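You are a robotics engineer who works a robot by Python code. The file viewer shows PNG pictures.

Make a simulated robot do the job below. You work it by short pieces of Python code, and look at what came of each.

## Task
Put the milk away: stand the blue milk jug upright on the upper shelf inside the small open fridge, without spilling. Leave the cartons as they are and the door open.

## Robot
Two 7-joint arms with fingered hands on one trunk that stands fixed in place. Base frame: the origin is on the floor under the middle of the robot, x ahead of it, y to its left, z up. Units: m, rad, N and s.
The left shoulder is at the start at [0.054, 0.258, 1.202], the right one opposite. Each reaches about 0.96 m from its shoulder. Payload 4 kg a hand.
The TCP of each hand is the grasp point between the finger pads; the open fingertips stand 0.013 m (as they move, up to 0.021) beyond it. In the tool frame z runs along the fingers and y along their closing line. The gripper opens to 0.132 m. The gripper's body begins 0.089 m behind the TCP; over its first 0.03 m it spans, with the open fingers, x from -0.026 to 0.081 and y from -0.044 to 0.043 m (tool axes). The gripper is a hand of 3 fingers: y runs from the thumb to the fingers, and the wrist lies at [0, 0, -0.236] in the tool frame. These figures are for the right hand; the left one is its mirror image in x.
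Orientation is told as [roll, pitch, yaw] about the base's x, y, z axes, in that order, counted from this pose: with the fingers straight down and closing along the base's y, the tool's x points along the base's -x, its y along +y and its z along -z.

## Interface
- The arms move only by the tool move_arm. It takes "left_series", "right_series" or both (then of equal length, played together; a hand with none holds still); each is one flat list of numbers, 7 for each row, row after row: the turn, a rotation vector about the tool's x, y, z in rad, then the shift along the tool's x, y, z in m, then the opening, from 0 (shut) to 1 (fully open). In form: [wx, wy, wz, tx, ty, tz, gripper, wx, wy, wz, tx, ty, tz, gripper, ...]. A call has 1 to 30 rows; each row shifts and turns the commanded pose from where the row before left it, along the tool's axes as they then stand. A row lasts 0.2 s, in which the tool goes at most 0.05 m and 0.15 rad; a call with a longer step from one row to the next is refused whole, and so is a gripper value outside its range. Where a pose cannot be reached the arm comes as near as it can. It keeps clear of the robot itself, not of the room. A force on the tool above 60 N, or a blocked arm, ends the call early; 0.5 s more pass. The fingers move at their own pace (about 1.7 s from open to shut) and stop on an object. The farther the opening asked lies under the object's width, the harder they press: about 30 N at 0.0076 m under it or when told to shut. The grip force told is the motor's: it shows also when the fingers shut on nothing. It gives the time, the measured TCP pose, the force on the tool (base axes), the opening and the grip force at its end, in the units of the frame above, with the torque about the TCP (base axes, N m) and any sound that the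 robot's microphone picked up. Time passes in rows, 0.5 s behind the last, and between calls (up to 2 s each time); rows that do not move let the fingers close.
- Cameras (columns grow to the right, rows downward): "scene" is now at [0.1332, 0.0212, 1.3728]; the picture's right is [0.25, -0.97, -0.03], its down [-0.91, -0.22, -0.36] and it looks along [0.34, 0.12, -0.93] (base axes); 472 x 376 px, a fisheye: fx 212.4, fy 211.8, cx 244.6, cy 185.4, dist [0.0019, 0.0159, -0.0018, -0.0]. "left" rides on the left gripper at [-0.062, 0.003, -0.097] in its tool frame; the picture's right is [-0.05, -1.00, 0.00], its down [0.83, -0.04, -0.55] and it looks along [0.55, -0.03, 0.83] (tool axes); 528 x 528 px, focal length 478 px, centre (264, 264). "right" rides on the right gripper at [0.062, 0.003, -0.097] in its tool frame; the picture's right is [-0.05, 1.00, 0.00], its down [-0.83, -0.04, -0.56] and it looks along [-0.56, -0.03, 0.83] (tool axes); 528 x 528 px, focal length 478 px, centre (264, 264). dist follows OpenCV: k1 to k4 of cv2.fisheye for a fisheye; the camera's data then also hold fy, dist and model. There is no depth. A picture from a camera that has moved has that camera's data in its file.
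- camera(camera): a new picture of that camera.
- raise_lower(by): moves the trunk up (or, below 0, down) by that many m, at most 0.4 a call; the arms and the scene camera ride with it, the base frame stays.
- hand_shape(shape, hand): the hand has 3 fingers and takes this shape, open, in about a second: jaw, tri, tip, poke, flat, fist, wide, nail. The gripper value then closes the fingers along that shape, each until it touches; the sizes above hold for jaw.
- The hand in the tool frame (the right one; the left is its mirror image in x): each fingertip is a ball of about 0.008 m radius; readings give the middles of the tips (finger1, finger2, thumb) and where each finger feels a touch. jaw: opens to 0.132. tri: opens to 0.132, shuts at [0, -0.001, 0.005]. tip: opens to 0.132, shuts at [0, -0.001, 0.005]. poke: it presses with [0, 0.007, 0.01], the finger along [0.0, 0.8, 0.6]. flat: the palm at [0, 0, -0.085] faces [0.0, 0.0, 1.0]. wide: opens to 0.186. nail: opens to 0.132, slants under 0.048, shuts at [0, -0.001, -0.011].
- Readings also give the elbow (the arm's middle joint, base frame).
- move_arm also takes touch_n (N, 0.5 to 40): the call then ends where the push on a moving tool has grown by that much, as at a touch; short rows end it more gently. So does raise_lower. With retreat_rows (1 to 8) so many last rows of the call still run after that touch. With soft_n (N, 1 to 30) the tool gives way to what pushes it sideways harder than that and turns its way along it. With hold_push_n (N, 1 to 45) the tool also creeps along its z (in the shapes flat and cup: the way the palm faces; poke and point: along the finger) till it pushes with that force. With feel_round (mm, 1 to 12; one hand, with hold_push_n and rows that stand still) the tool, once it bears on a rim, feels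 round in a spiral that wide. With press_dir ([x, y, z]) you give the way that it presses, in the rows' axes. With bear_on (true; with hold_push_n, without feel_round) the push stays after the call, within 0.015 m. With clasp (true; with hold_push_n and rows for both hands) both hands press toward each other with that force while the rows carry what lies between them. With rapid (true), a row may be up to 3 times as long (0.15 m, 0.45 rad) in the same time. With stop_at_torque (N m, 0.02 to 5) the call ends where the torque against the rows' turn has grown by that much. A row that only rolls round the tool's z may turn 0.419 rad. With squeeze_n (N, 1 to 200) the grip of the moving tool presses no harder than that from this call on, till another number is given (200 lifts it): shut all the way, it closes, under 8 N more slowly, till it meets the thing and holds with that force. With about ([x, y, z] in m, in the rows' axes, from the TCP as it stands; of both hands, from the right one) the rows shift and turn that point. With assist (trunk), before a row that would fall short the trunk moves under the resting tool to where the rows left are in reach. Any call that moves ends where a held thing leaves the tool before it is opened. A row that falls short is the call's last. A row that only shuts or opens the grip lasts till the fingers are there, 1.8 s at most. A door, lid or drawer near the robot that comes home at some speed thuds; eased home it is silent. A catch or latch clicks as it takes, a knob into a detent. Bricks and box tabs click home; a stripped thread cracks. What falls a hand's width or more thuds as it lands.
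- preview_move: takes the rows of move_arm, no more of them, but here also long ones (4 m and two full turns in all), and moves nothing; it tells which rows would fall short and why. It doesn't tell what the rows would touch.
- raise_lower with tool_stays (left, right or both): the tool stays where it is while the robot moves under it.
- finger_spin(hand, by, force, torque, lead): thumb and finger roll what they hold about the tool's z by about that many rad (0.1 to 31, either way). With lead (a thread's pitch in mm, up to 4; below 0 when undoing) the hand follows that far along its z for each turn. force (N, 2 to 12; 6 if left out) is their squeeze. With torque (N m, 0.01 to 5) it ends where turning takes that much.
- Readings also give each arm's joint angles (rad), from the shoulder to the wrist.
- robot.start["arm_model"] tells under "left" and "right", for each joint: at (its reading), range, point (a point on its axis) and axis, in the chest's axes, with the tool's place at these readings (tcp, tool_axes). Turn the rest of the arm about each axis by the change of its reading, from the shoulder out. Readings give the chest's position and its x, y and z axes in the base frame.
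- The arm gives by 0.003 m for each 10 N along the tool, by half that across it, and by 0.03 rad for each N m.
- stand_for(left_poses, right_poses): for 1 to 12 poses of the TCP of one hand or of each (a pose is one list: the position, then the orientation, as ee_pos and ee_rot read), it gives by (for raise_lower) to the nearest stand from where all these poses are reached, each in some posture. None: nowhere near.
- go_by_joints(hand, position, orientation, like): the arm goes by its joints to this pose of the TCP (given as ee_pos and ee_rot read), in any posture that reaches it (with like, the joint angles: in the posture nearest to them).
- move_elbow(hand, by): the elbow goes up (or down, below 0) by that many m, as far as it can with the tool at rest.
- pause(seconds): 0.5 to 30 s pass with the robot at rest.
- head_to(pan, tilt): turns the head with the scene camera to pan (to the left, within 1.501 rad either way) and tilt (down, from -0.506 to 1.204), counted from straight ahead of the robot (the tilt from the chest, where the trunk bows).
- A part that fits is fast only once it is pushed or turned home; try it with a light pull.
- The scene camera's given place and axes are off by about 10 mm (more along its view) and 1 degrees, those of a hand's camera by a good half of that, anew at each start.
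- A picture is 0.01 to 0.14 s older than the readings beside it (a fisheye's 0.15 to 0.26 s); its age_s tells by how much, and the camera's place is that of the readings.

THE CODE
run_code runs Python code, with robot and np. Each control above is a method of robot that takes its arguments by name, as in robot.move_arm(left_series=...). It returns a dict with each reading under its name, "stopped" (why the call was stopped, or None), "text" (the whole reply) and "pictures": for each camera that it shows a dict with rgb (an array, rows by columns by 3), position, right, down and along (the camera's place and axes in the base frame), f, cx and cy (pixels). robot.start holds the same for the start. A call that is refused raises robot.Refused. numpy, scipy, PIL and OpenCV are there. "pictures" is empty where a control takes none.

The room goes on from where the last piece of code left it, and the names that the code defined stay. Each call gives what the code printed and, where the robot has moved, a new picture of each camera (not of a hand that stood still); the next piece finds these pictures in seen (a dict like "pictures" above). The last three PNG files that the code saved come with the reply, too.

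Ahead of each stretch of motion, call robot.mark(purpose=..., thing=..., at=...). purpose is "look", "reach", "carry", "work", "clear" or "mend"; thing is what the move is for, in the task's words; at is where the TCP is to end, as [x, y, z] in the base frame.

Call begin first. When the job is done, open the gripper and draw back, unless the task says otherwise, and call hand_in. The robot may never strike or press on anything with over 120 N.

Request:
begin()

```text
The code runs in /workdir/runs/start0.
t: 0.0
left_ee_pos: [0.377, 0.469, 1.1]
left_ee_rot: [0.0, 0.001, -0.001]
left_contact_force: [0.4, -1.1, 0.1]
left_wrist_torque: [-0.03, 0.03, 0.02]
left_opening: 0.1318
left_finger_force: 0.0
left_shape: jaw
left_fingertips: [[-0.012, 0.0739, 0.0048], [0.0125, 0.0742, 0.0047], [-0.0003, -0.0757, 0.004]]
left_joint angles: [-0.339, 1.442, 0.915, 1.946, -1.52, 2.018, -1.269]
left_elbow: [0.062, 0.5974, 1.1751]
right_ee_pos: [0.5292, 0.0746, 1.1397]
right_ee_rot: [-0.003, 0.002, 0.0]
right_contact_force: [0.3, -0.2, 0.6]
right_wrist_torque: [-0.01, -0.01, -0.03]
right_opening: 0.1319
right_finger_force: 0.0
right_shape: jaw
right_fingertips: [[0.0123, 0.074, 0.0047], [-0.0127, 0.0738, 0.0059], [-0.0004, -0.075, 0.0042]]
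right_joint angles: [1.717, 0.068, -1.129, 1.536, 1.566, -2.012, -0.103]
right_elbow: [0.392, -0.2491, 1.2185]
trunk travel left (down, up): [-0.234, 0.227]
chest position: [0.0194, 0.0024, 1.2054]
chest axes: [[0.9906, 0.0001, -0.1367], [-0.0004, 1.0, -0.0023], [0.1367, 0.0023, 0.9906]]
head pan, tilt: [0.251, 1.068]
at 0 s; pictures: scene, right, left
```

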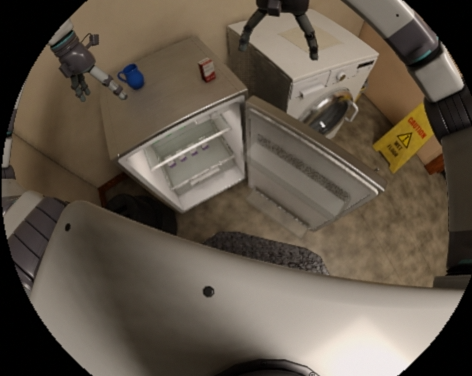

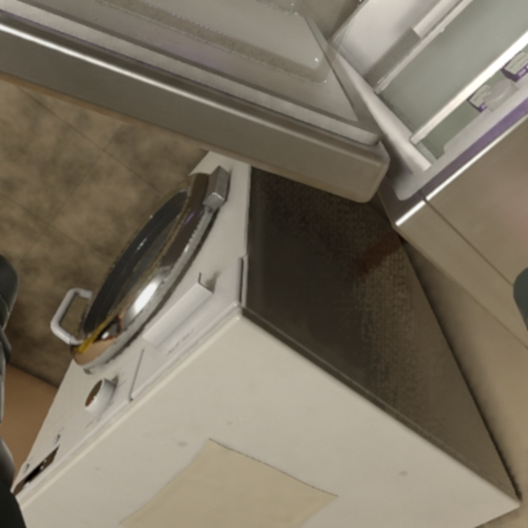

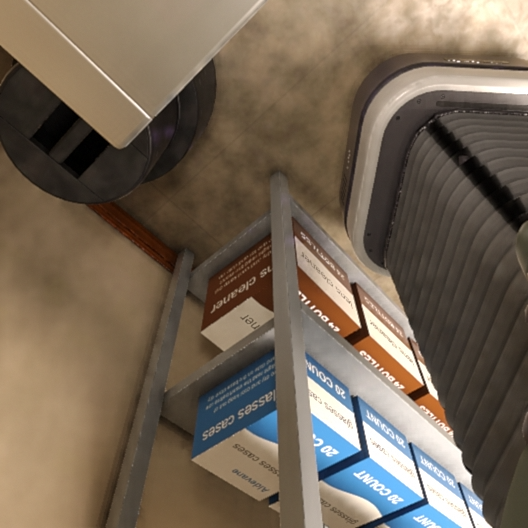

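```python
from PIL import Image
import cv2
s=robot.start
for k,v in s.items():
    if k=='pictures':
        for c,p in v.items():
            print(c,{a:(b if a!='rgb' else b.shape) for a,b in p.items()})
    else: print(k,v)
im=s['pictures']['scene']['rgb']
Image.fromarray(im[20:240,80:320]).resize((1200,1100),Image.BICUBIC).save('a.png')
```

```text
stopped None
text t: 0.0
left_ee_pos: [0.377, 0.469, 1.1]
left_ee_rot: [0.0, 0.001, -0.001]
left_contact_force: [0.4, -1.1, 0.1]
left_wrist_torque: [-0.03, 0.03, 0.02]
left_opening: 0.1318
left_finger_force: 0.0
left_shape: jaw
left_fingertips: [[-0.012, 0.0739, 0.0048], [0.0125, 0.0742, 0.0047], [-0.0003, -0.0757, 0.004]]
left_joint angles: [-0.339, 1.442, 0.915, 1.946, -1.52, 2.018, -1.269]
left_elbow: [0.062, 0.5974, 1.1751]
right_ee_pos: [0.5292, 0.0746, 1.1397]
right_ee_rot: [-0.003, 0.002, 0.0]
right_contact_force: [0.3, -0.2, 0.6]
right_wrist_torque: [-0.01, -0.01, -0.03]
right_opening: 0.1319
right_finger_force: 0.0
right_shape: jaw
right_fingertips: [[0.0123, 0.074, 0.0047], [-0.0127, 0.0738, 0.0059], [-0.0004, -0.075, 0.0042]]
right_joint angles: [1.717, 0.068, -1.129, 1.536, 1.566, -2.012, -0.103]
right_elbow: [0.392, -0.2491, 1.2185]
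trunk travel left (down, up): [-0.234, 0.227]
chest position: [0.0194, 0.0024, 1.2054]
chest axes: [[0.9906, 0.0001, -0.1367], [-0.0004, 1.0, -0.0023], [0.1367, 0.0023, 0.9906]]
head pan, tilt: [0.251, 1.068]
t 0.0
left_ee_pos [0.377, 0.469, 1.1]
left_ee_rot [0.0, 0.001, -0.001]
left_contact_force [0.4, -1.1, 0.1]
left_wrist_torque [-0.03, 0.03, 0.02]
left_opening 0.1318
left_finger_force 0.0
left_shape jaw
left_fingertips [[-0.012, 0.0739, 0.0048], [0.0125, 0.0742, 0.0047], [-0.0003, -0.0757, 0.004]]
left_joint angles [-0.339, 1.442, 0.915, 1.946, -1.52, 2.018, -1.269]
left_elbow [0.062, 0.5974, 1.1751]
right_ee_pos [0.5292, 0.0746, 1.1397]
right_ee_rot [-0.003, 0.002, 0.0]
right_contact_force [0.3, -0.2, 0.6]
right_wrist_torque [-0.01, -0.01, -0.03]
right_opening 0.1319
right_finger_force 0.0
right_shape jaw
right_fingertips [[0.0123, 0.074, 0.0047], [-0.0127, 0.0738, 0.0059], [-0.0004, -0.075, 0.0042]]
right_joint angles [1.717, 0.068, -1.129, 1.536, 1.566, -2.012, -0.103]
right_elbow [0.392, -0.2491, 1.2185]
trunk travel left (down, up) [-0.234, 0.227]
chest position [0.0194, 0.0024, 1.2054]
chest axes [[0.9906, 0.0001, -0.1367], [-0.0004, 1.0, -0.0023], [0.1367, 0.0023, 0.9906]]
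head pan, tilt [0.251, 1.068]
scene {'position': array([0.1332, 0.0212, 1.3728]), 'right': array([ 0.2459, -0.9688, -0.0317]), 'down': array([-0.9067, -0.2184, -0.3609]), 'along': array([ 0.3427,  0.1175, -0.9321]), 'f': 212.4, 'cx': 244.6, 'cy': 185.4, 'fy': 211.8, 'dist': array([ 0.0019,  0.0159, -0.0018, -0.    ]), 'model': 'fisheye', 'age_s': 0.192, 'rgb': (376, 472, 3)}
right {'position': array([0.4665, 0.0777, 1.2379]), 'right': array([ 5.080e-02,  9.987e-01, -6.000e-04]), 'down': array([ 0.8315, -0.0419,  0.5539]), 'along': array([ 0.5531, -0.0287, -0.8326]), 'f': 478.4, 'cx': 264.0, 'cy': 264.0, 'age_s': 0.104, 'rgb': (528, 528, 3)}
left {'position': array([0.4392, 0.4722, 1.1972]), 'right': array([ 0.053 , -0.9986, -0.0017]), 'down': array([-0.8305, -0.045 ,  0.5552]), 'along': array([-0.5545, -0.028 , -0.8317]), 'f': 478.4, 'cx': 264.0, 'cy': 264.0, 'age_s': 0.093, 'rgb': (528, 528, 3)}
arm_model {'left': {'at': [-0.33894, 1.44234, 0.91385, 1.94552, -1.51983, 2.01743, -1.2692], 'range': [[-1.15192, 2.96706], [-0.40143, 2.56563], [-2.56563, 2.56563], [0.03491, 2.51327], [-2.86234, 2.86234], [-2.00713, 2.00713], [-3.00197, 3.00197]], 'point': [[0.0357, 0.1819, 0.0009], [0.0357, 0.2554, 0.0011], [0.0313, 0.3565, -0.011], [0.0476, 0.5955, -0.0222], [0.1504, 0.5936, 0.0457], [0.332, 0.4632, 0.1812], [0.3397, 0.4634, 0.1267]], 'axis': [[0.0003, -1.0, -0.0023], [0.9443, 0.0011, -0.3292], [0.0425, -0.992, 0.1186], [0.5483, -0.0761, -0.8328], [-0.7928, 0.2696, -0.5466], [0.2937, 0.9548, 0.0449], [-0.1393, -0.0038, 0.9902]], 'slides': [False, False, False, False, False, False, False], 'tcp': [0.365, 0.4641, -0.0528], 'tool_axes': [[-0.9903, 0.0, -0.1393], [-0.0005, 1.0, 0.0037], [0.1393, 0.0038, -0.9902]]}, 'right': {'at': [1.7174, 0.06877, -1.12888, 1.53606, 1.56591, -2.01236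, -0.10263], 'range': [[-1.15192, 2.96706], [-0.40143, 2.56563], [-2.56563, 2.56563], [0.03491, 2.51327], [-2.86234, 2.86234], [-2.00713, 2.00713], [-3.00197, 3.00197]], 'point': [[0.0358, -0.1874, 0.0001], [0.0358, -0.261, -0.0001], [0.1363, -0.268, 0.0151], [0.3708, -0.2559, 0.0642], [0.4056, -0.1521, 0.1207], [0.4777, 0.0686, 0.2409], [0.4854, 0.0688, 0.1864]], 'axis': [[0.0003, -1.0, -0.0023], [0.1495, 0.0023, -0.9888], [0.9864, -0.0688, 0.149], [-0.1641, -0.4287, 0.8884], [0.0314, 0.8979, 0.4391], [0.9851, -0.1021, 0.1382], [0.1393, 0.0035, -0.9902]], 'slides': [False, False, False, False, False, False, False], 'tcp': [0.5106, 0.0695, 0.0069], 'tool_axes': [[-0.9903, -0.0004, -0.1393], [-0.0009, 1.0, 0.0034], [0.1393, 0.0035, -0.9902]]}}
at 0 s; pictures: a.png
```

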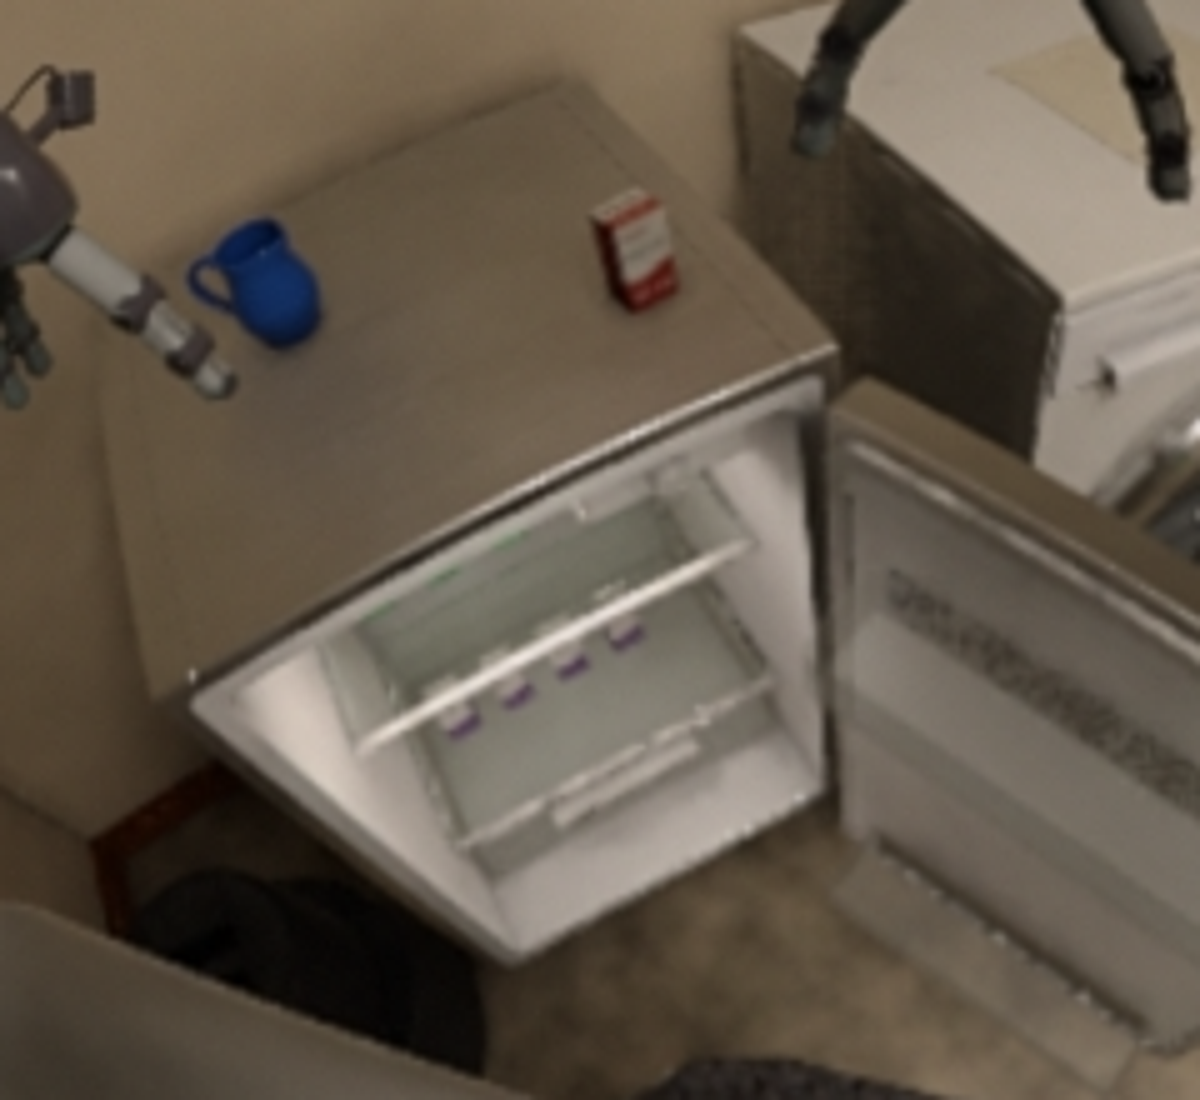

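```python
from scipy.spatial.transform import Rotation as Ro
from scipy.optimize import least_squares
np.set_printoptions(precision=4,suppress=True)
def ray(p,u,v):
    R=np.array([p['right'],p['down'],p['along']]).T
    if p.get('model')=='fisheye':
        x=(u-p['cx'])/p['f']; y=(v-p['cy'])/p['fy']; td=np.hypot(x,y); th=td; k=p['dist']
        for i in range(20):
            th=td/(1+k[0]*th**2+k[1]*th**4+k[2]*th**6+k[3]*th**8)
        d=np.array([np.sin(th)*x/td,np.sin(th)*y/td,np.cos(th)])
    else:
        d=np.array([(u-p['cx'])/p['f'],(v-p['cy'])/p['f'],1.]);d/=np.linalg.norm(d)
    return np.array(p['position']),R@d
def proj(p,X):
    R=np.array([p['right'],p['down'],p['along']])
    c=R@(np.array(X)-p['position'])
    if p.get('model')=='fisheye':
        r=np.hypot(c[0],c[1]); th=np.arctan2(r,c[2]);k=p['dist']
        td=th*(1+k[0]*th**2+k[1]*th**4+k[2]*th**6+k[3]*th**8)
        return np.array([p['cx']+p['f']*td*c[0]/r,p['cy']+p['fy']*td*c[1]/r])
    return np.array([p['cx']+p['f']*c[0]/c[2],p['cy']+p['f']*c[1]/c[2]])
def onz(p,u,v,z):
    o,d=ray(p,u,v); return o+d*(z-o[2])/d[2]
def tri(obs):
    A=np.zeros((3,3));b=np.zeros(3)
    for p,u,v in obs:
        o,d=ray(p,u,v);M=np.eye(3)-np.outer(d,d);A+=M;b+=M@o
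    X=np.linalg.solve(A,b)
    return X,[np.round(proj(p,X)-[u,v],1) for p,u,v in obs]
def crop(p,x0,y0,x1,y1,k,name,gam=1.0):
    im=p['rgb'][y0:y1,x0:x1]
    if gam!=1: im=(255*(im/255.)**gam).astype(np.uint8)
    Image.fromarray(im).resize(((x1-x0)*k,(y1-y0)*k),Image.BICUBIC).save(name)
S0=s['pictures']['scene'];R0=s['pictures']['right'];L0=s['pictures']['left']
c=lambda X,Y:(80+X/5-0.5,20+Y/5-.5)
for n,P in dict(bl=(512,965),br=(828,795)).items():
    for z in (0,0.03,0.06): print(n,onz(S0,*c(*P),z))
for n,P in dict(fl=(160,700),fr=(838,350),bk=(570,75),jug=(285,325),cart=(650,300)).items():
    for z in (0.6,0.7,0.8,0.85): print(n,onz(S0,*c(*P),z))
print(tri([(S0,*c(838,350)),(R0,396,226)]))
print(tri([(S0,*c(1062,305)),(R0,241,313)]))
print(tri([(S0,*c(738,30)),(R0,519,505)]))
print(tri([(S0,*c(160,700)),(L0,120,148)]))
```

```text
bl [0.3417 0.5656 0.    ]
bl [0.3372 0.5537 0.03  ]
bl [0.3326 0.5418 0.06  ]
br [0.6893 0.2037 0.    ]
br [0.6771 0.1997 0.03  ]
br [0.665  0.1957 0.06  ]
fl [0.3968 0.7877 0.6   ]
fl [0.3627 0.6885 0.7   ]
fl [0.3286 0.5893 0.8   ]
fl [0.3115 0.5398 0.85  ]
fr [0.9359 0.237  0.6   ]
fr [0.832 0.209 0.7  ]
fr [0.7282 0.1811 0.8   ]
fr [0.6762 0.1672 0.85  ]
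bk [1.494  0.7828 0.6   ]
bk [1.3179 0.6842 0.7   ]
bk [1.1418 0.5857 0.8   ]
bk [1.0538 0.5364 0.85  ]
jug [0.9075 0.928  0.6   ]
jug [0.8073 0.8107 0.7   ]
jug [0.7071 0.6933 0.8   ]
jug [0.657  0.6347 0.85  ]
cart [0.9802 0.4612 0.6   ]
cart [0.8706 0.4042 0.7   ]
cart [0.761  0.3473 0.8   ]
cart [0.7062 0.3188 0.85  ]
(array([0.6953, 0.1821, 0.8346]), [array([-2.7, -1. ]), array([-11. ,  -1.1])])
(array([0.8338, 0.0254, 0.7933]), [array([-1.5,  0.3]), array([-4.7,  2.1])])
(array([1.0011, 0.3353, 0.937 ]), [array([-0.3, -0.9]), array([-2.4, -3.9])])
(array([0.3107, 0.5689, 0.8344]), [array([-3.4,  0.9]), array([ 11.3, -12. ])])
at 0 s; pictures: none, as the robot has not moved
```

```python
def avg(cam,n=8):
    ps=[robot.camera(camera=cam)['pictures'][cam] for i in range(n)]
    p=dict(ps[-1]); p['rgb']=np.mean([q['rgb'].astype(float) for q in ps],0).round().astype(np.uint8); return p
S0a=avg('scene',10);R0a=avg('right',4)
crop(S0a,105,50,165,105,16,'a.png',0.7)
crop(S0a,105,80,265,220,7,'b.png',1.0)
crop(R0a,300,0,528,260,4,'c.png',1.0)
print(S0a['position'],S0['position'])
```

```text
[0.1332 0.0212 1.3728] [0.1332 0.0212 1.3728]
at 0 s; pictures: a.png, b.png, c.png
```

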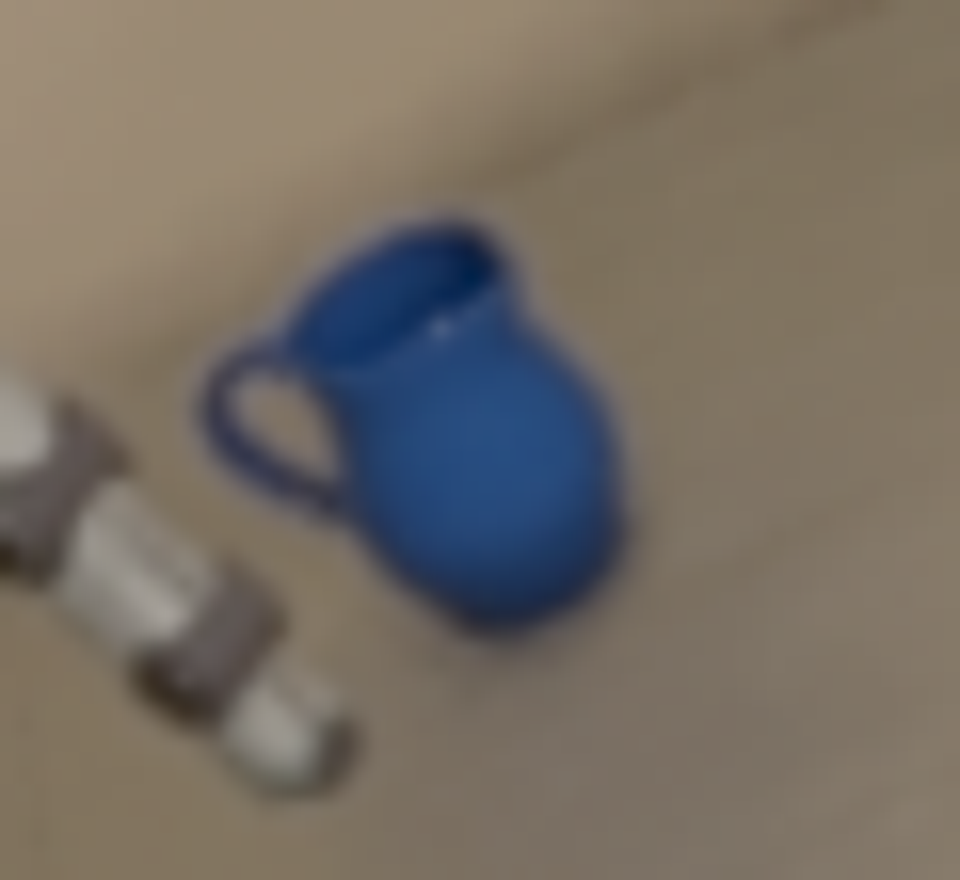

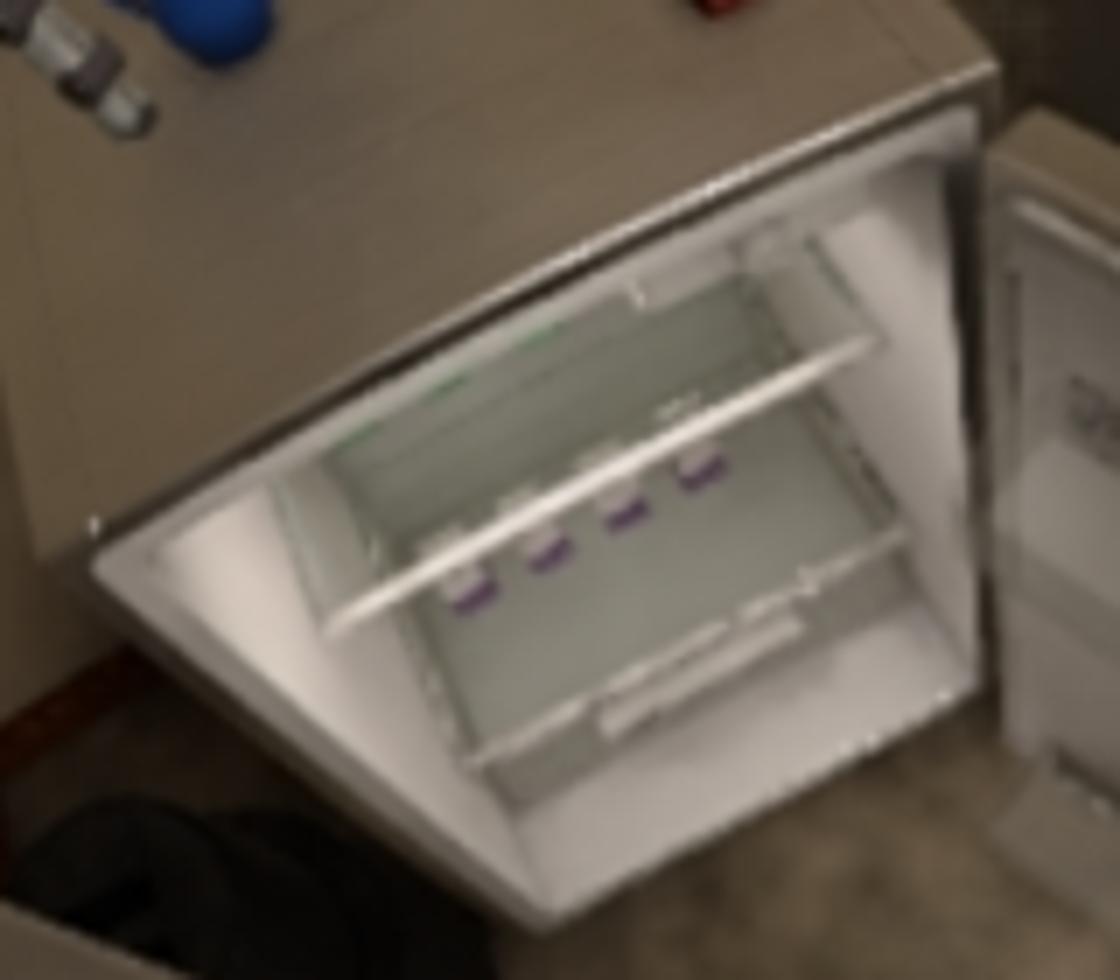

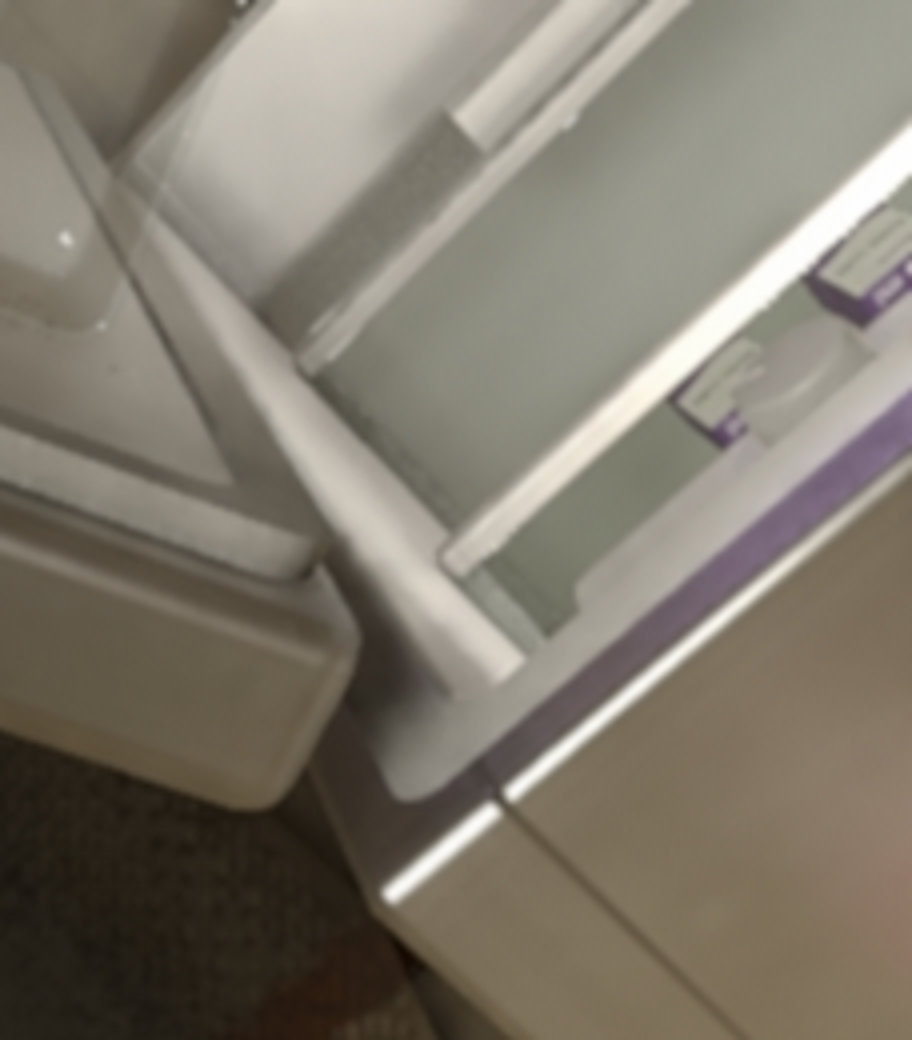

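```python
cb=lambda X,Y:(105+X/7-.5,80+Y/7-.5)
cc=lambda X,Y:(300+X/4-.5,Y/4-.5)
ca=lambda X,Y:(105+X/16-.5,50+Y/16-.5)
print('top fr',tri([(S0,*cb(997,66)),(R0,*cc(385,897))]))
print('upper shelf r',tri([(S0,*cb(875,338)),(R0,*cc(450,562))]))
print('lower shelf r',tri([(S0,*cb(903,533)),(R0,*cc(305,368))]))
print('door top',tri([(S0,*cb(1040,107)),(R0,*cc(255,808))]))
O=np.array([0.318,0.56,0]); A=np.array([0.70,-0.714,0]);A/=np.linalg.norm(A);N=np.array([-A[1],A[0],0])
def F(X): X=np.array(X)-O; return np.array([X@A,X@N,X[2]])
def onplane(p,u,v,nv,val):
    o,d=ray(p,u,v); return o+d*(val-(o-O)@nv)/(d@nv)
for n,P,a in [('upL',(328,632),0.045),('upR',(875,338),0.495),('loL',(470,765),.045),('loR',(903,533),.495)]:
    for da in(-.01,0,.01):print(n,F(onplane(S0,*cb(*P),A,a+da)))
for n,P in dict(tl=(95,568),tr=(975,110),bl=(545,930),br=(978,690),itl=(160,545),itr=(940,160)).items():
    print(n,F(onplane(S0,*cb(*P),N,0)))
for n,P in dict(belly=(485,470),rim=(395,297),hand=(200,410),h2=(340,510),bot=(530,625)).items():
    print(n,[onz(S0,*ca(*P),z) for z in (0.83,0.87,0.9,0.93)])
```

```text
top fr (array([0.6875, 0.1797, 0.8445]), [array([-2.5, -0.9]), array([-10.4,  -0.9])])
upper shelf r (array([0.7222, 0.2818, 0.5297]), [array([-1.3, -0.4]), array([-4.7, -0.1])])
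lower shelf r (array([0.7227, 0.2838, 0.2413]), [array([-0.9, -0.2]), array([-3. ,  0.3])])
door top (array([0.6676, 0.1514, 0.8375]), [array([-2.1, -0.5]), array([-8.4,  0.1])])
upL [0.035  0.1412 0.45  ]
upL [0.045  0.1117 0.4918]
upL [0.055  0.0822 0.5337]
upR [0.485  0.0857 0.5331]
upR [0.495  0.1116 0.4965]
upR [0.505  0.1375 0.4599]
loL [0.035  0.1668 0.103 ]
loL [0.045  0.1361 0.1606]
loL [0.055  0.1055 0.2183]
loR [0.485  0.0919 0.2403]
loR [0.495  0.1181 0.191 ]
loR [0.505  0.1443 0.1416]
tl [ 0.0143 -0.      0.8062]
tr [0.5273 0.     0.8071]
bl [0.0251 0.     0.0522]
br [ 0.5002 -0.      0.0561]
itl [0.0486 0.     0.7947]
itr [ 0.5045 -0.      0.7805]
belly [array([0.7138, 0.6925, 0.83  ]), array([0.671 , 0.6431, 0.87  ]), array([0.6389, 0.606 , 0.9   ]), array([0.6068, 0.5688, 0.93  ])]
rim [array([0.7946, 0.7844, 0.83  ]), array([0.7459, 0.7282, 0.87  ]), array([0.7093, 0.686 , 0.9   ]), array([0.6728, 0.6438, 0.93  ])]
hand [array([0.7444, 0.8317, 0.83  ]), array([0.6994, 0.772 , 0.87  ]), array([0.6656, 0.7272, 0.9   ]), array([0.6318, 0.6824, 0.93  ])]
h2 [array([0.6977, 0.7378, 0.83  ]), array([0.6561, 0.685 , 0.87  ]), array([0.6249, 0.6454, 0.9   ]), array([0.5937, 0.6058, 0.93  ])]
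bot [array([0.6522, 0.6355, 0.83  ]), array([0.6139, 0.5903, 0.87  ]), array([0.5852, 0.5563, 0.9   ]), array([0.5566, 0.5223, 0.93  ])]
at 0 s; pictures: none, as the robot has not moved
```

```python
print('rack feet',onz(L0,280,178,0),onz(L0,185,255,0))
for z in (0.2,0.4,0.6,0.8): print(z,onz(L0,305,527,z),onz(L0,118,527,z))
print('skirting',onz(L0,90,205,0.0),onz(L0,175,265,0.0))
print('base',[onz(L0,*P,0.25) for P in [(350,100),(385,60),(527,60),(350,250)]])
print('wall corner',onz(S0,*c(95,850),0.06),onz(S0,*c(215,780),0.06),onz(S0,*c(115,925),0.06))
print('door', onz(S0,385,188,0.835),onz(S0,253,95,0.835),F(onz(S0,385,188,0.835)))
print('robot base',[onz(S0,*P,0.25) for P in [(215,235),(270,237),(320,255)]])
def Rtool(psi,tilt,roll=0):
    z=np.array([np.cos(psi)*np.cos(tilt),np.sin(psi)*np.cos(tilt),-np.sin(tilt)])
    y=np.array([-np.sin(psi),np.cos(psi),0]); x=np.cross(y,z)
    return np.array([x,y,z]).T@Ro.from_rotvec([0,0,roll]).as_matrix()
RB=np.diag([-1.,1,-1])
def rpy(R): return Ro.from_matrix(R@RB.T).as_euler('xyz')
def Rof(r): return Ro.from_euler('xyz',r).as_matrix()@RB
d=np.radians
print(Rtool(d(85),d(20)),rpy(Rtool(d(85),d(20))))
def B(a,n,z): return O+a*A+n*N+np.array([0,0,z])
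def pose(p,R): return [float(x) for x in list(p)+list(rpy(R))]
for t in (15,25):
  for ps in (75,90):
    pick=pose([0.671,0.643,0.875],Rtool(d(ps),d(t)))
    print(t,ps,robot.stand_for(left_poses=[pick])['text'])
  pl=[pose(B(0.22,-0.11,0.60),Rtool(d(50),d(t))),pose(B(0.22,0.19,0.575),Rtool(d(50),d(t)))]
  print(t,robot.stand_for(left_poses=pl)['text'])
  print(t,robot.stand_for(left_poses=pl+[pick])['text'])
```

```text
rack feet [-0.0793  0.4037  0.    ] [-0.3396  0.6681  0.    ]
0.2 [-1.4667  0.2103  0.2   ] [-1.5084  0.95    0.2   ]
0.4 [-1.0845  0.2628  0.4   ] [-1.1178  0.8542  0.4   ]
0.6 [-0.7022  0.3153  0.6   ] [-0.7272  0.7584  0.6   ]
0.8 [-0.32    0.3679  0.8   ] [-0.3366  0.6625  0.8   ]
skirting [-0.1881  0.9257  0.    ] [-0.3771  0.6996  0.    ]
base [array([0.1981, 0.2942, 0.25  ]), array([0.2735, 0.2406, 0.25  ]), array([ 0.2875, -0.0219,  0.25  ]), array([-0.1422,  0.242 ,  0.25  ])]
wall corner [0.3068 1.319  0.06  ] [0.4735 1.1321 0.06  ] [0.2057 1.2135 0.06  ]
door [ 0.4239 -0.3341  0.835 ] [0.6681 0.1442 0.835 ] [ 0.7126 -0.5503  0.835 ]
robot base [array([0.2327, 0.2465, 0.25  ]), array([ 0.2934, -0.0399,  0.25  ]), array([ 0.2528, -0.3276,  0.25  ])]
[[-0.0298 -0.9962  0.0819]
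 [-0.3407  0.0872  0.9361]
 [-0.9397  0.     -0.342 ]] [ 0.     -1.2217  1.4835]
15 75 by: -0.1
15 90 by: -0.2
15 by: -0.1
15 by: -0.2
25 75 by: -0.1
25 90 by: -0.2
25 by: -0.1
25 by: -0.2
at 0 s; pictures: scene
```

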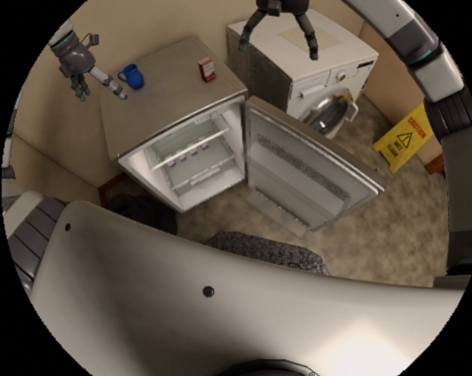

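```python
robot.mark(purpose='look',thing='blue milk jug and fridge',at=[0.377,0.469,1.1])
r=robot.head_to(pan=0.8,tilt=0.68)
print(r['text'])
S1=avg('scene',10)
print({a:b for a,b in S1.items() if a!='rgb'})
crop(S1,0,0,472,376,3,'a.png',0.8)
```

```text
t: 1.4
left_ee_pos: [0.3771, 0.4692, 1.0996]
left_ee_rot: [-0.002, 0.001, -0.001]
left_contact_force: [0.0, -0.3, -0.3]
left_wrist_torque: [-0.01, -0.01, 0.0]
left_opening: 0.1318
left_finger_force: 0.0
left_shape: jaw
left_fingertips: [[-0.012, 0.0739, 0.0048], [0.0125, 0.0742, 0.0047], [-0.0003, -0.0757, 0.004]]
left_joint angles: [-0.339, 1.442, 0.913, 1.944, -1.52, 2.018, -1.271]
left_elbow: [0.062, 0.5974, 1.1751]
right_ee_pos: [0.5288, 0.0744, 1.1393]
right_ee_rot: [-0.003, 0.002, 0.002]
right_contact_force: [-0.6, 0.7, -0.1]
right_wrist_torque: [0.03, 0.0, -0.04]
right_opening: 0.1319
right_finger_force: 0.0
right_shape: jaw
right_fingertips: [[0.0123, 0.074, 0.0047], [-0.0127, 0.0738, 0.0059], [-0.0004, -0.075, 0.0042]]
right_joint angles: [1.717, 0.068, -1.129, 1.536, 1.566, -2.012, -0.103]
right_elbow: [0.3944, -0.254, 1.2184]
trunk travel left (down, up): [-0.234, 0.227]
chest position: [0.0194, 0.0024, 1.2053]
chest axes: [[0.9906, -0.0003, -0.1367], [0.0, 1.0, -0.0023], [0.1367, 0.0023, 0.9906]]
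head pan, tilt: [0.799, 0.682]
{'position': array([0.1354, 0.073 , 1.4059]), 'right': array([ 0.7098, -0.6977, -0.0964]), 'down': array([-0.5416, -0.4532, -0.7081]), 'along': array([ 0.4504,  0.5548, -0.6995]), 'f': 212.4, 'cx': 244.6, 'cy': 185.4, 'fy': 211.8, 'dist': array([ 0.0019,  0.0159, -0.0018, -0.    ]), 'model': 'fisheye', 'age_s': 0.198}
at 1 s; pictures: scene, a.png
```

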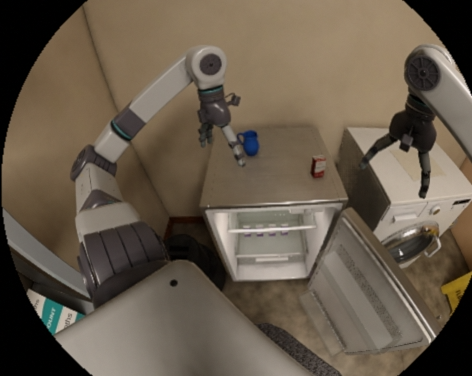

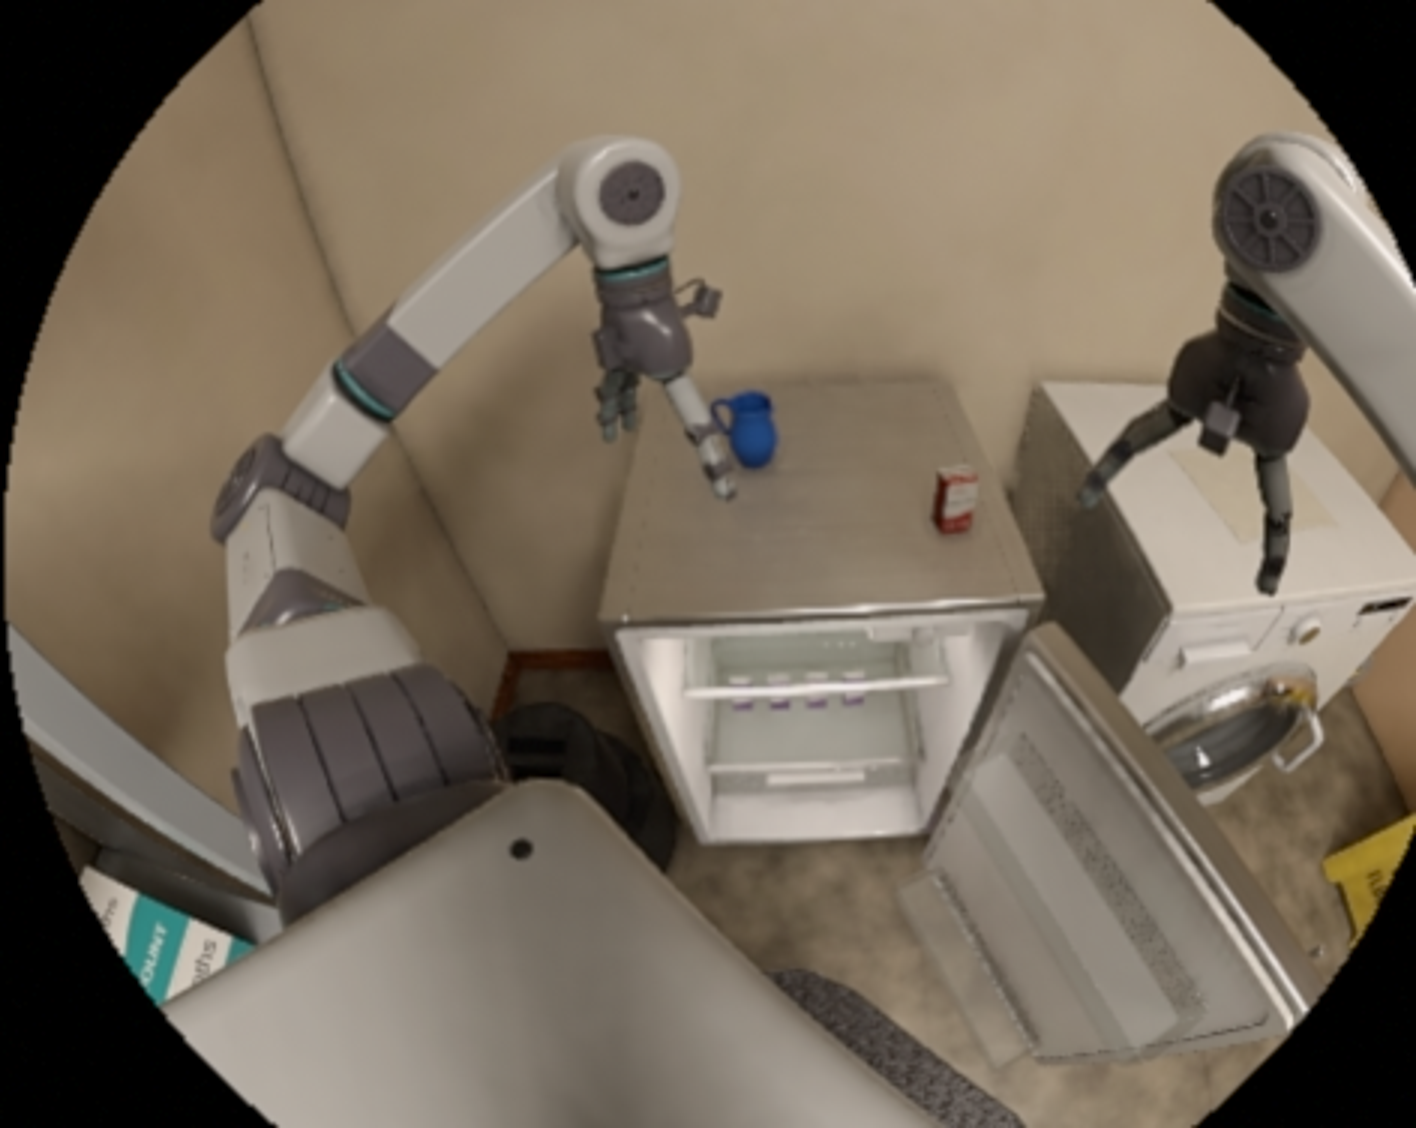

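```python
def tips(r,h):
    R=Rof(r[h+'_ee_rot']); return [np.array(r[h+'_ee_pos'])+R@np.array(t) for t in r[h+'_fingertips']]
for P in (S0a,S1):
    print([proj(P,t) for t in tips(r,'left')+tips(r,'right')])
def mark_img(p,pts,x0,y0,x1,y1,k,name,gam=1.0,lines=[]):
    im=p['rgb'][y0:y1,x0:x1]
    im=(255*(im/255.)**gam).astype(np.uint8)
    im=np.array(Image.fromarray(im).resize(((x1-x0)*k,(y1-y0)*k),Image.BICUBIC))
    f=lambda X:tuple(int(round(v)) for v in (proj(p,X)+.5-[x0,y0])*k)
    for X in pts: cv2.circle(im,f(X),3,(255,0,0),-1)
    for L in lines:
        for X,Y in zip(L[:-1],L[1:]):
            for t in np.arange(0,1,.1):
                cv2.line(im,f(X+(Y-X)*t),f(X+(Y-X)*(t+.1)),(255,255,0),1)
    Image.fromarray(im).save(name)
mark_img(S1,tips(r,'left')+tips(r,'right'),190,115,440,290,5,'a.png',0.8)
crop(S1,225,120,275,170,18,'b.png',0.7)
AM=s['arm_model']['left']
def chestT(r):
    return np.array(r['chest position']),np.array(r['chest axes']).T
def fk(q,ch):
    T=np.eye(4);pts=[]
    for i in range(7):
        ax=np.array(AM['axis'][i]);ax/=np.linalg.norm(ax);pt=np.array(AM['point'][i])
        pts.append(T[:3,:3]@pt+T[:3,3])
        Ri=Ro.from_rotvec(ax*(q[i]-AM['at'][i])).as_matrix();Ti=np.eye(4);Ti[:3,:3]=Ri;Ti[:3,3]=pt-Ri@pt
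        T=T@Ti
    p=T[:3,:3]@np.array(AM['tcp'])+T[:3,3];R=T[:3,:3]@np.array(AM['tool_axes']).T
    return ch[0]+ch[1]@p,ch[1]@R,[ch[0]+ch[1]@x for x in pts]
print(fk(r['left_joint angles'],chestT(r)))
```

```text
[array([79.4136, 92.1205]), array([74.2626, 99.1251]), array([113.9781,  94.9547]), array([234.0974,  44.0448]), array([237.4829,  38.9487]), array([307.7608,  51.1556])]
[array([203.5403, 140.2054]), array([196.6132, 144.0578]), array([235.3704, 161.6922]), array([359.9749, 162.6602]), array([363.755 , 157.8182]), array([422.5461, 191.1628])]
(array([0.3737, 0.4667, 1.1017]), array([[-1.    ,  0.0003,  0.0011],
       [ 0.0003,  1.    ,  0.0008],
       [-0.0011,  0.0007, -0.9999]]), [array([0.0549, 0.1843, 1.2009]), array([0.0549, 0.2578, 1.2009]), array([0.0489, 0.3589, 1.1893]), array([0.0635, 0.5978, 1.1753]), array([0.1746, 0.5963, 1.2284]), array([0.3734, 0.4665, 1.338 ]), array([0.3735, 0.4665, 1.283 ])])
at 1 s; pictures: a.png, b.png
```

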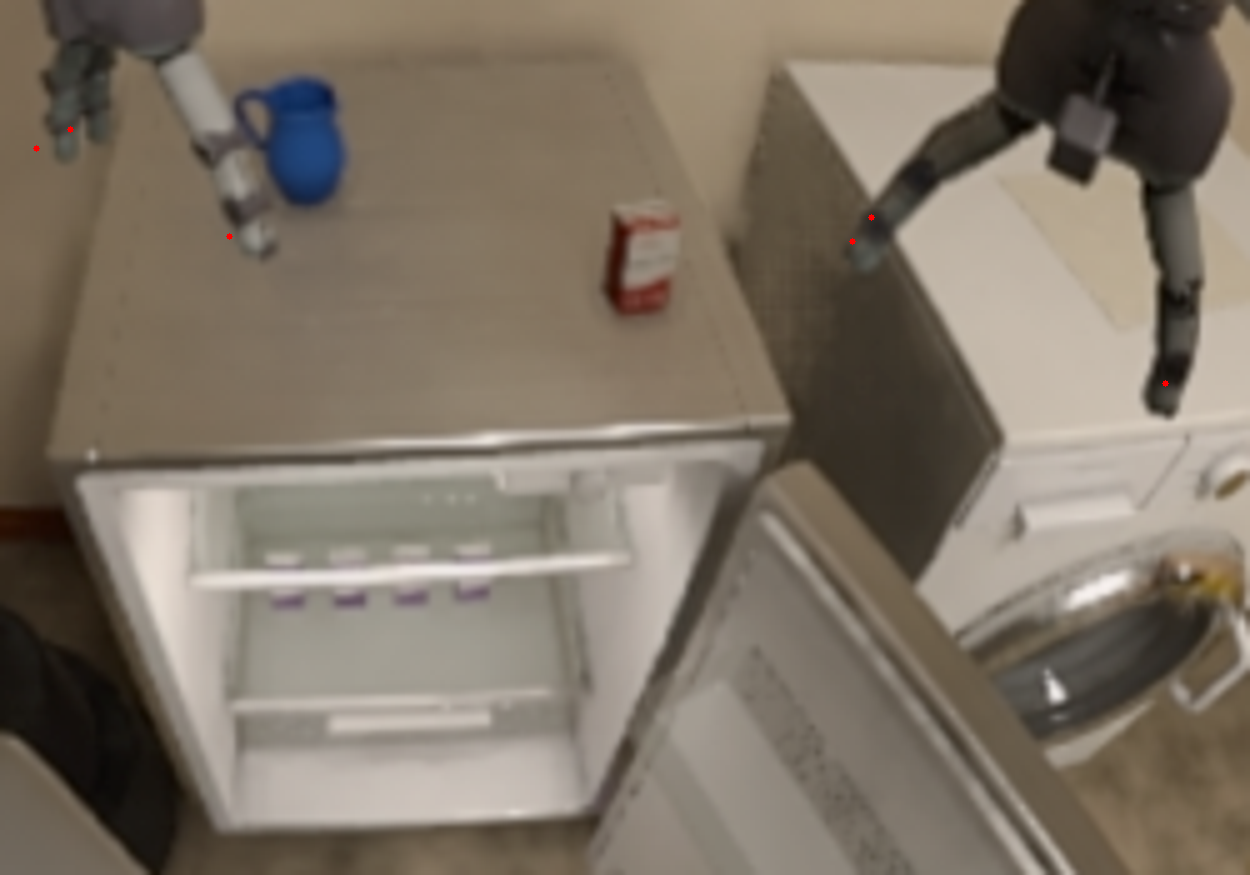

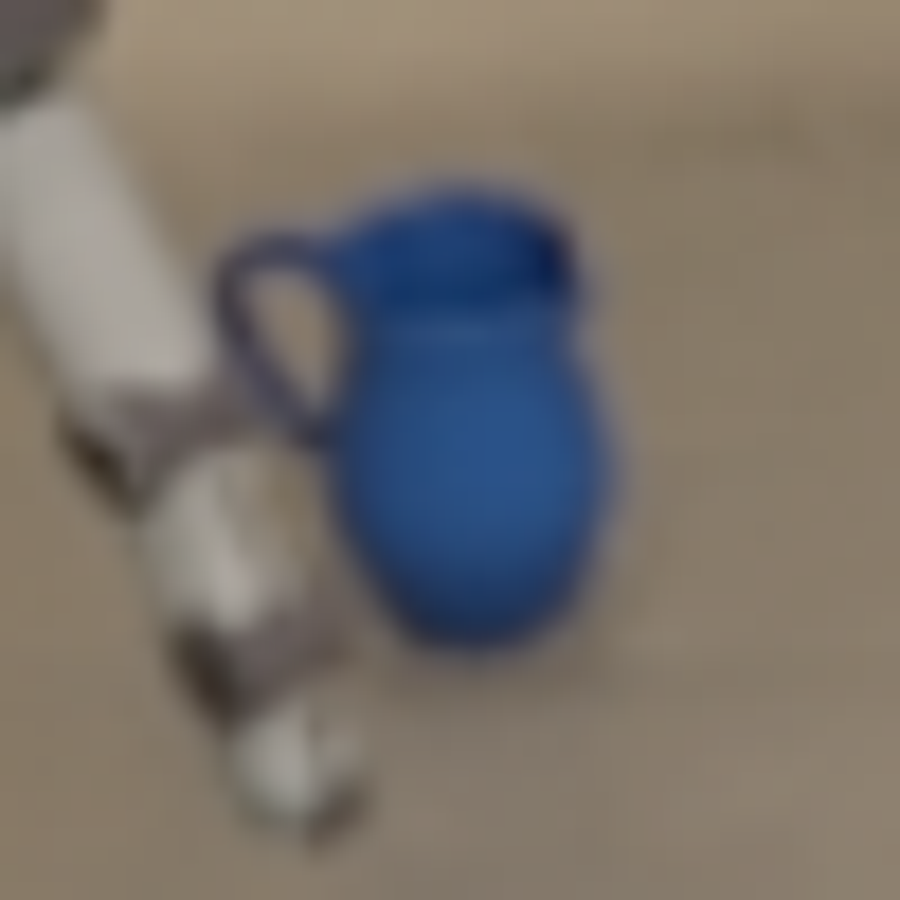

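```python
def corr(p,e):
    q=dict(p);R=np.array([p['right'],p['down'],p['along']]).T
    u,_,vt=np.linalg.svd(R);R=u@vt
    q['position']=np.array(p['position'])+R@e[:3];R=R@Ro.from_rotvec(e[3:]).as_matrix()
    q['right'],q['down'],q['along']=R.T;return q
c1=lambda X,Y:(190+X/5-.5,115+Y/5-.5)
TL=tips(r,'left');TR=tips(r,'right')
known=[(S1,TL[1],c1(65,147)),(S1,TL[0],c1(100,128)),(S1,TL[2],c1(258,240)),(S1,TR[0],c1(862,255)),(S1,TR[2],c1(1162,398)),
 (S0,TL[2],c(218,382)),(S0,TL[1],c(12,393)),(S0,TL[0],c(38,360)),(S0,TR[0],c(815,140)),(S0,TR[2],c(1168,183))]
def model(x):
    ox,oy,yaw,W,D,H,zs,ns,ai,zb,zl,nl=x
    a=np.array([np.sin(yaw),-np.cos(yaw),0]);n=np.array([np.cos(yaw),np.sin(yaw),0])
    b=lambda u,v,z:np.array([ox,oy,z])+u*a+v*n
    return dict(TFL=b(0,0,H),TFR=b(W,0,H),TBR=b(W,D,H),BL=b(0,0,zb),BR=b(W,0,zb),UL=b(ai,ns,zs),UR=b(W-ai,ns,zs),LL=b(ai,nl,zl),LR=b(W-ai,nl,zl))
obs=[('s',S1,'TFL',c1(50,458)),('s',S1,'TFR',c1(790,418)),('s',S1,'TBR',c1(628,62)),('s',S1,'BL',c1(218,831)),('s',S1,'BR',c1(605,815)),('s',S1,'UL',c1(192,580)),('s',S1,'UR',c1(630,557)),('s',S1,'LL',c1(232,708)),
('s',S0,'TFL',c(160,700)),('s',S0,'TFR',c(838,350)),('s',S0,'TBR',c(570,75)),('s',S0,'BL',c(510,968)),('s',S0,'BR',c(832,793)),('s',S0,'UL',cb(328,632)),('s',S0,'UR',cb(875,338)),('s',S0,'LL',cb(470,765)),('s',S0,'LR',cb(903,533)),
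('r',R0,'TFR',cc(378,905)),('r',R0,'UR',cc(450,562)),('r',R0,'LR',cc(305,368)),('l',L0,'TFL',(120,149))]
def res(v):
    E=dict(s=v[:6],r=v[6:12],l=v[12:18]);M=model(v[18:]);out=[]
    for p,X,uv in known: out+=list((proj(corr(p,E['s']),X)-uv)/0.8)
    for k,p,nm,uv in obs: out+=list((proj(corr(p,E[k]),M[nm])-uv)/(0.8 if k=='s' else 2))
    out+=list(E['s']/[.008,.008,.012,.015,.015,.015])+list(E['r']/[.005,.005,.007,.009,.009,.009])+list(E['l']/[.005,.005,.007,.009,.009,.009])
    out.append((v[18+9]-0.03)/0.02)
    return np.array(out)
v0=np.r_[np.zeros(18),0.318,0.56,0.78,0.54,0.55,0.835,0.53,0.085,0.05,0.04,0.24,0.09]
sol=least_squares(res,v0);v=sol.x
sd=np.sqrt(np.diag(np.linalg.inv(sol.jac.T@sol.jac)))
print(v[:6],v[6:12],v[12:18]);print(v[18:]);print(sd[18:]);print(np.round(sol.fun,1))
ES=v[:6]
O=np.array([v[18],v[19],0]);yaw=v[20];A=np.array([np.sin(yaw),-np.cos(yaw),0]);N=np.array([np.cos(yaw),np.sin(yaw),0]);H=v[23]
S1c=corr(S1,ES);S0c=corr(S0a,ES)
cj=lambda X,Y:(225+X/18-.5,120+Y/18-.5)
for n,P in dict(belly=(470,470),bl=(330,470),br=(615,470),rim=(462,255),rl=(345,255),rr=(580,265),hand=(212,290),bot=(475,650)).items():
    print(n,[onz(S1c,*cj(*P),H+z) for z in (0,0.04,0.05,0.09,0.11)])
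```

```text
[-0.0126 -0.0058 -0.0155 -0.0116 -0.0015 -0.0109] [ 0.0019 -0.0034 -0.001   0.0024  0.0017 -0.0014] [ 0.0021 -0.0008  0.0009  0.0008  0.0027  0.0009]
[0.3044 0.5724 0.7856 0.5393 0.5239 0.8433 0.5238 0.0954 0.0488 0.014
 0.2116 0.1038]
[0.0026 0.005  0.0048 0.0054 0.0091 0.0055 0.0188 0.0112 0.0041 0.0136
 0.0286 0.0132]
[ 0.2  0.2 -0.1  0.3  0.3 -0.3 -0.  -0.3 -0.6 -0.5 -0.6 -0.6 -0.2  0.5
 -0.3  0.1 -0.4  0.4  0.9  0.4  1.2 -0.  -1.3  0.5 -0.3 -0.7 -1.5  0.8
  0.2  0.1  0.4  0.3 -0.1  0.5  0.  -0.3 -0.6 -0.5 -1.2 -0.7  0.8  0.3
 -0.4  1.6  3.7 -1.3 -0.3 -0.7  0.1 -0.3 -0.   0.5 -0.   0.   0.2 -0.3
 -0.1 -0.1 -0.   0.3  0.1 -0.  -1.6 -0.7 -1.3 -0.8 -0.1 -0.7  0.4 -0.7
 -0.1  0.3  0.2 -0.2  0.4 -0.2  0.1  0.1  0.3  0.1 -0.8]
belly [array([0.6906, 0.6975, 0.8433]), array([0.6513, 0.6545, 0.8833]), array([0.6415, 0.6438, 0.8933]), array([0.6023, 0.6008, 0.9333]), array([0.5826, 0.5794, 0.9533])]
bl [array([0.667 , 0.7269, 0.8433]), array([0.6294, 0.6819, 0.8833]), array([0.62  , 0.6707, 0.8933]), array([0.5824, 0.6257, 0.9333]), array([0.5636, 0.6032, 0.9533])]
br [array([0.715 , 0.6675, 0.8433]), array([0.674 , 0.6266, 0.8833]), array([0.6638, 0.6164, 0.8933]), array([0.6229, 0.5755, 0.9333]), array([0.6024, 0.5551, 0.9533])]
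rim [array([0.7677, 0.7771, 0.8433]), array([0.7231, 0.7286, 0.8833]), array([0.712 , 0.7165, 0.8933]), array([0.6674, 0.6681, 0.9333]), array([0.6451, 0.6438, 0.9533])]
rl [array([0.7467, 0.8042, 0.8433]), array([0.7036, 0.7539, 0.8833]), array([0.6928, 0.7413, 0.8933]), array([0.6497, 0.6909, 0.9333]), array([0.6281, 0.6658, 0.9533])]
rr [array([0.7849, 0.7464, 0.8433]), array([0.7391, 0.7001, 0.8833]), array([0.7277, 0.6885, 0.8933]), array([0.6819, 0.6421, 0.9333]), array([0.659 , 0.619 , 0.9533])]
hand [array([0.7096, 0.821 , 0.8433]), array([0.669 , 0.7695, 0.8833]), array([0.6589, 0.7567, 0.8933]), array([0.6183, 0.7052, 0.9333]), array([0.598 , 0.6794, 0.9533])]
bot [array([0.6349, 0.6406, 0.8433]), array([0.5995, 0.6015, 0.8833]), array([0.5906, 0.5918, 0.8933]), array([0.5552, 0.5527, 0.9333]), array([0.5375, 0.5332, 0.9533])]
at 1 s; pictures: none, as the robot has not moved
```

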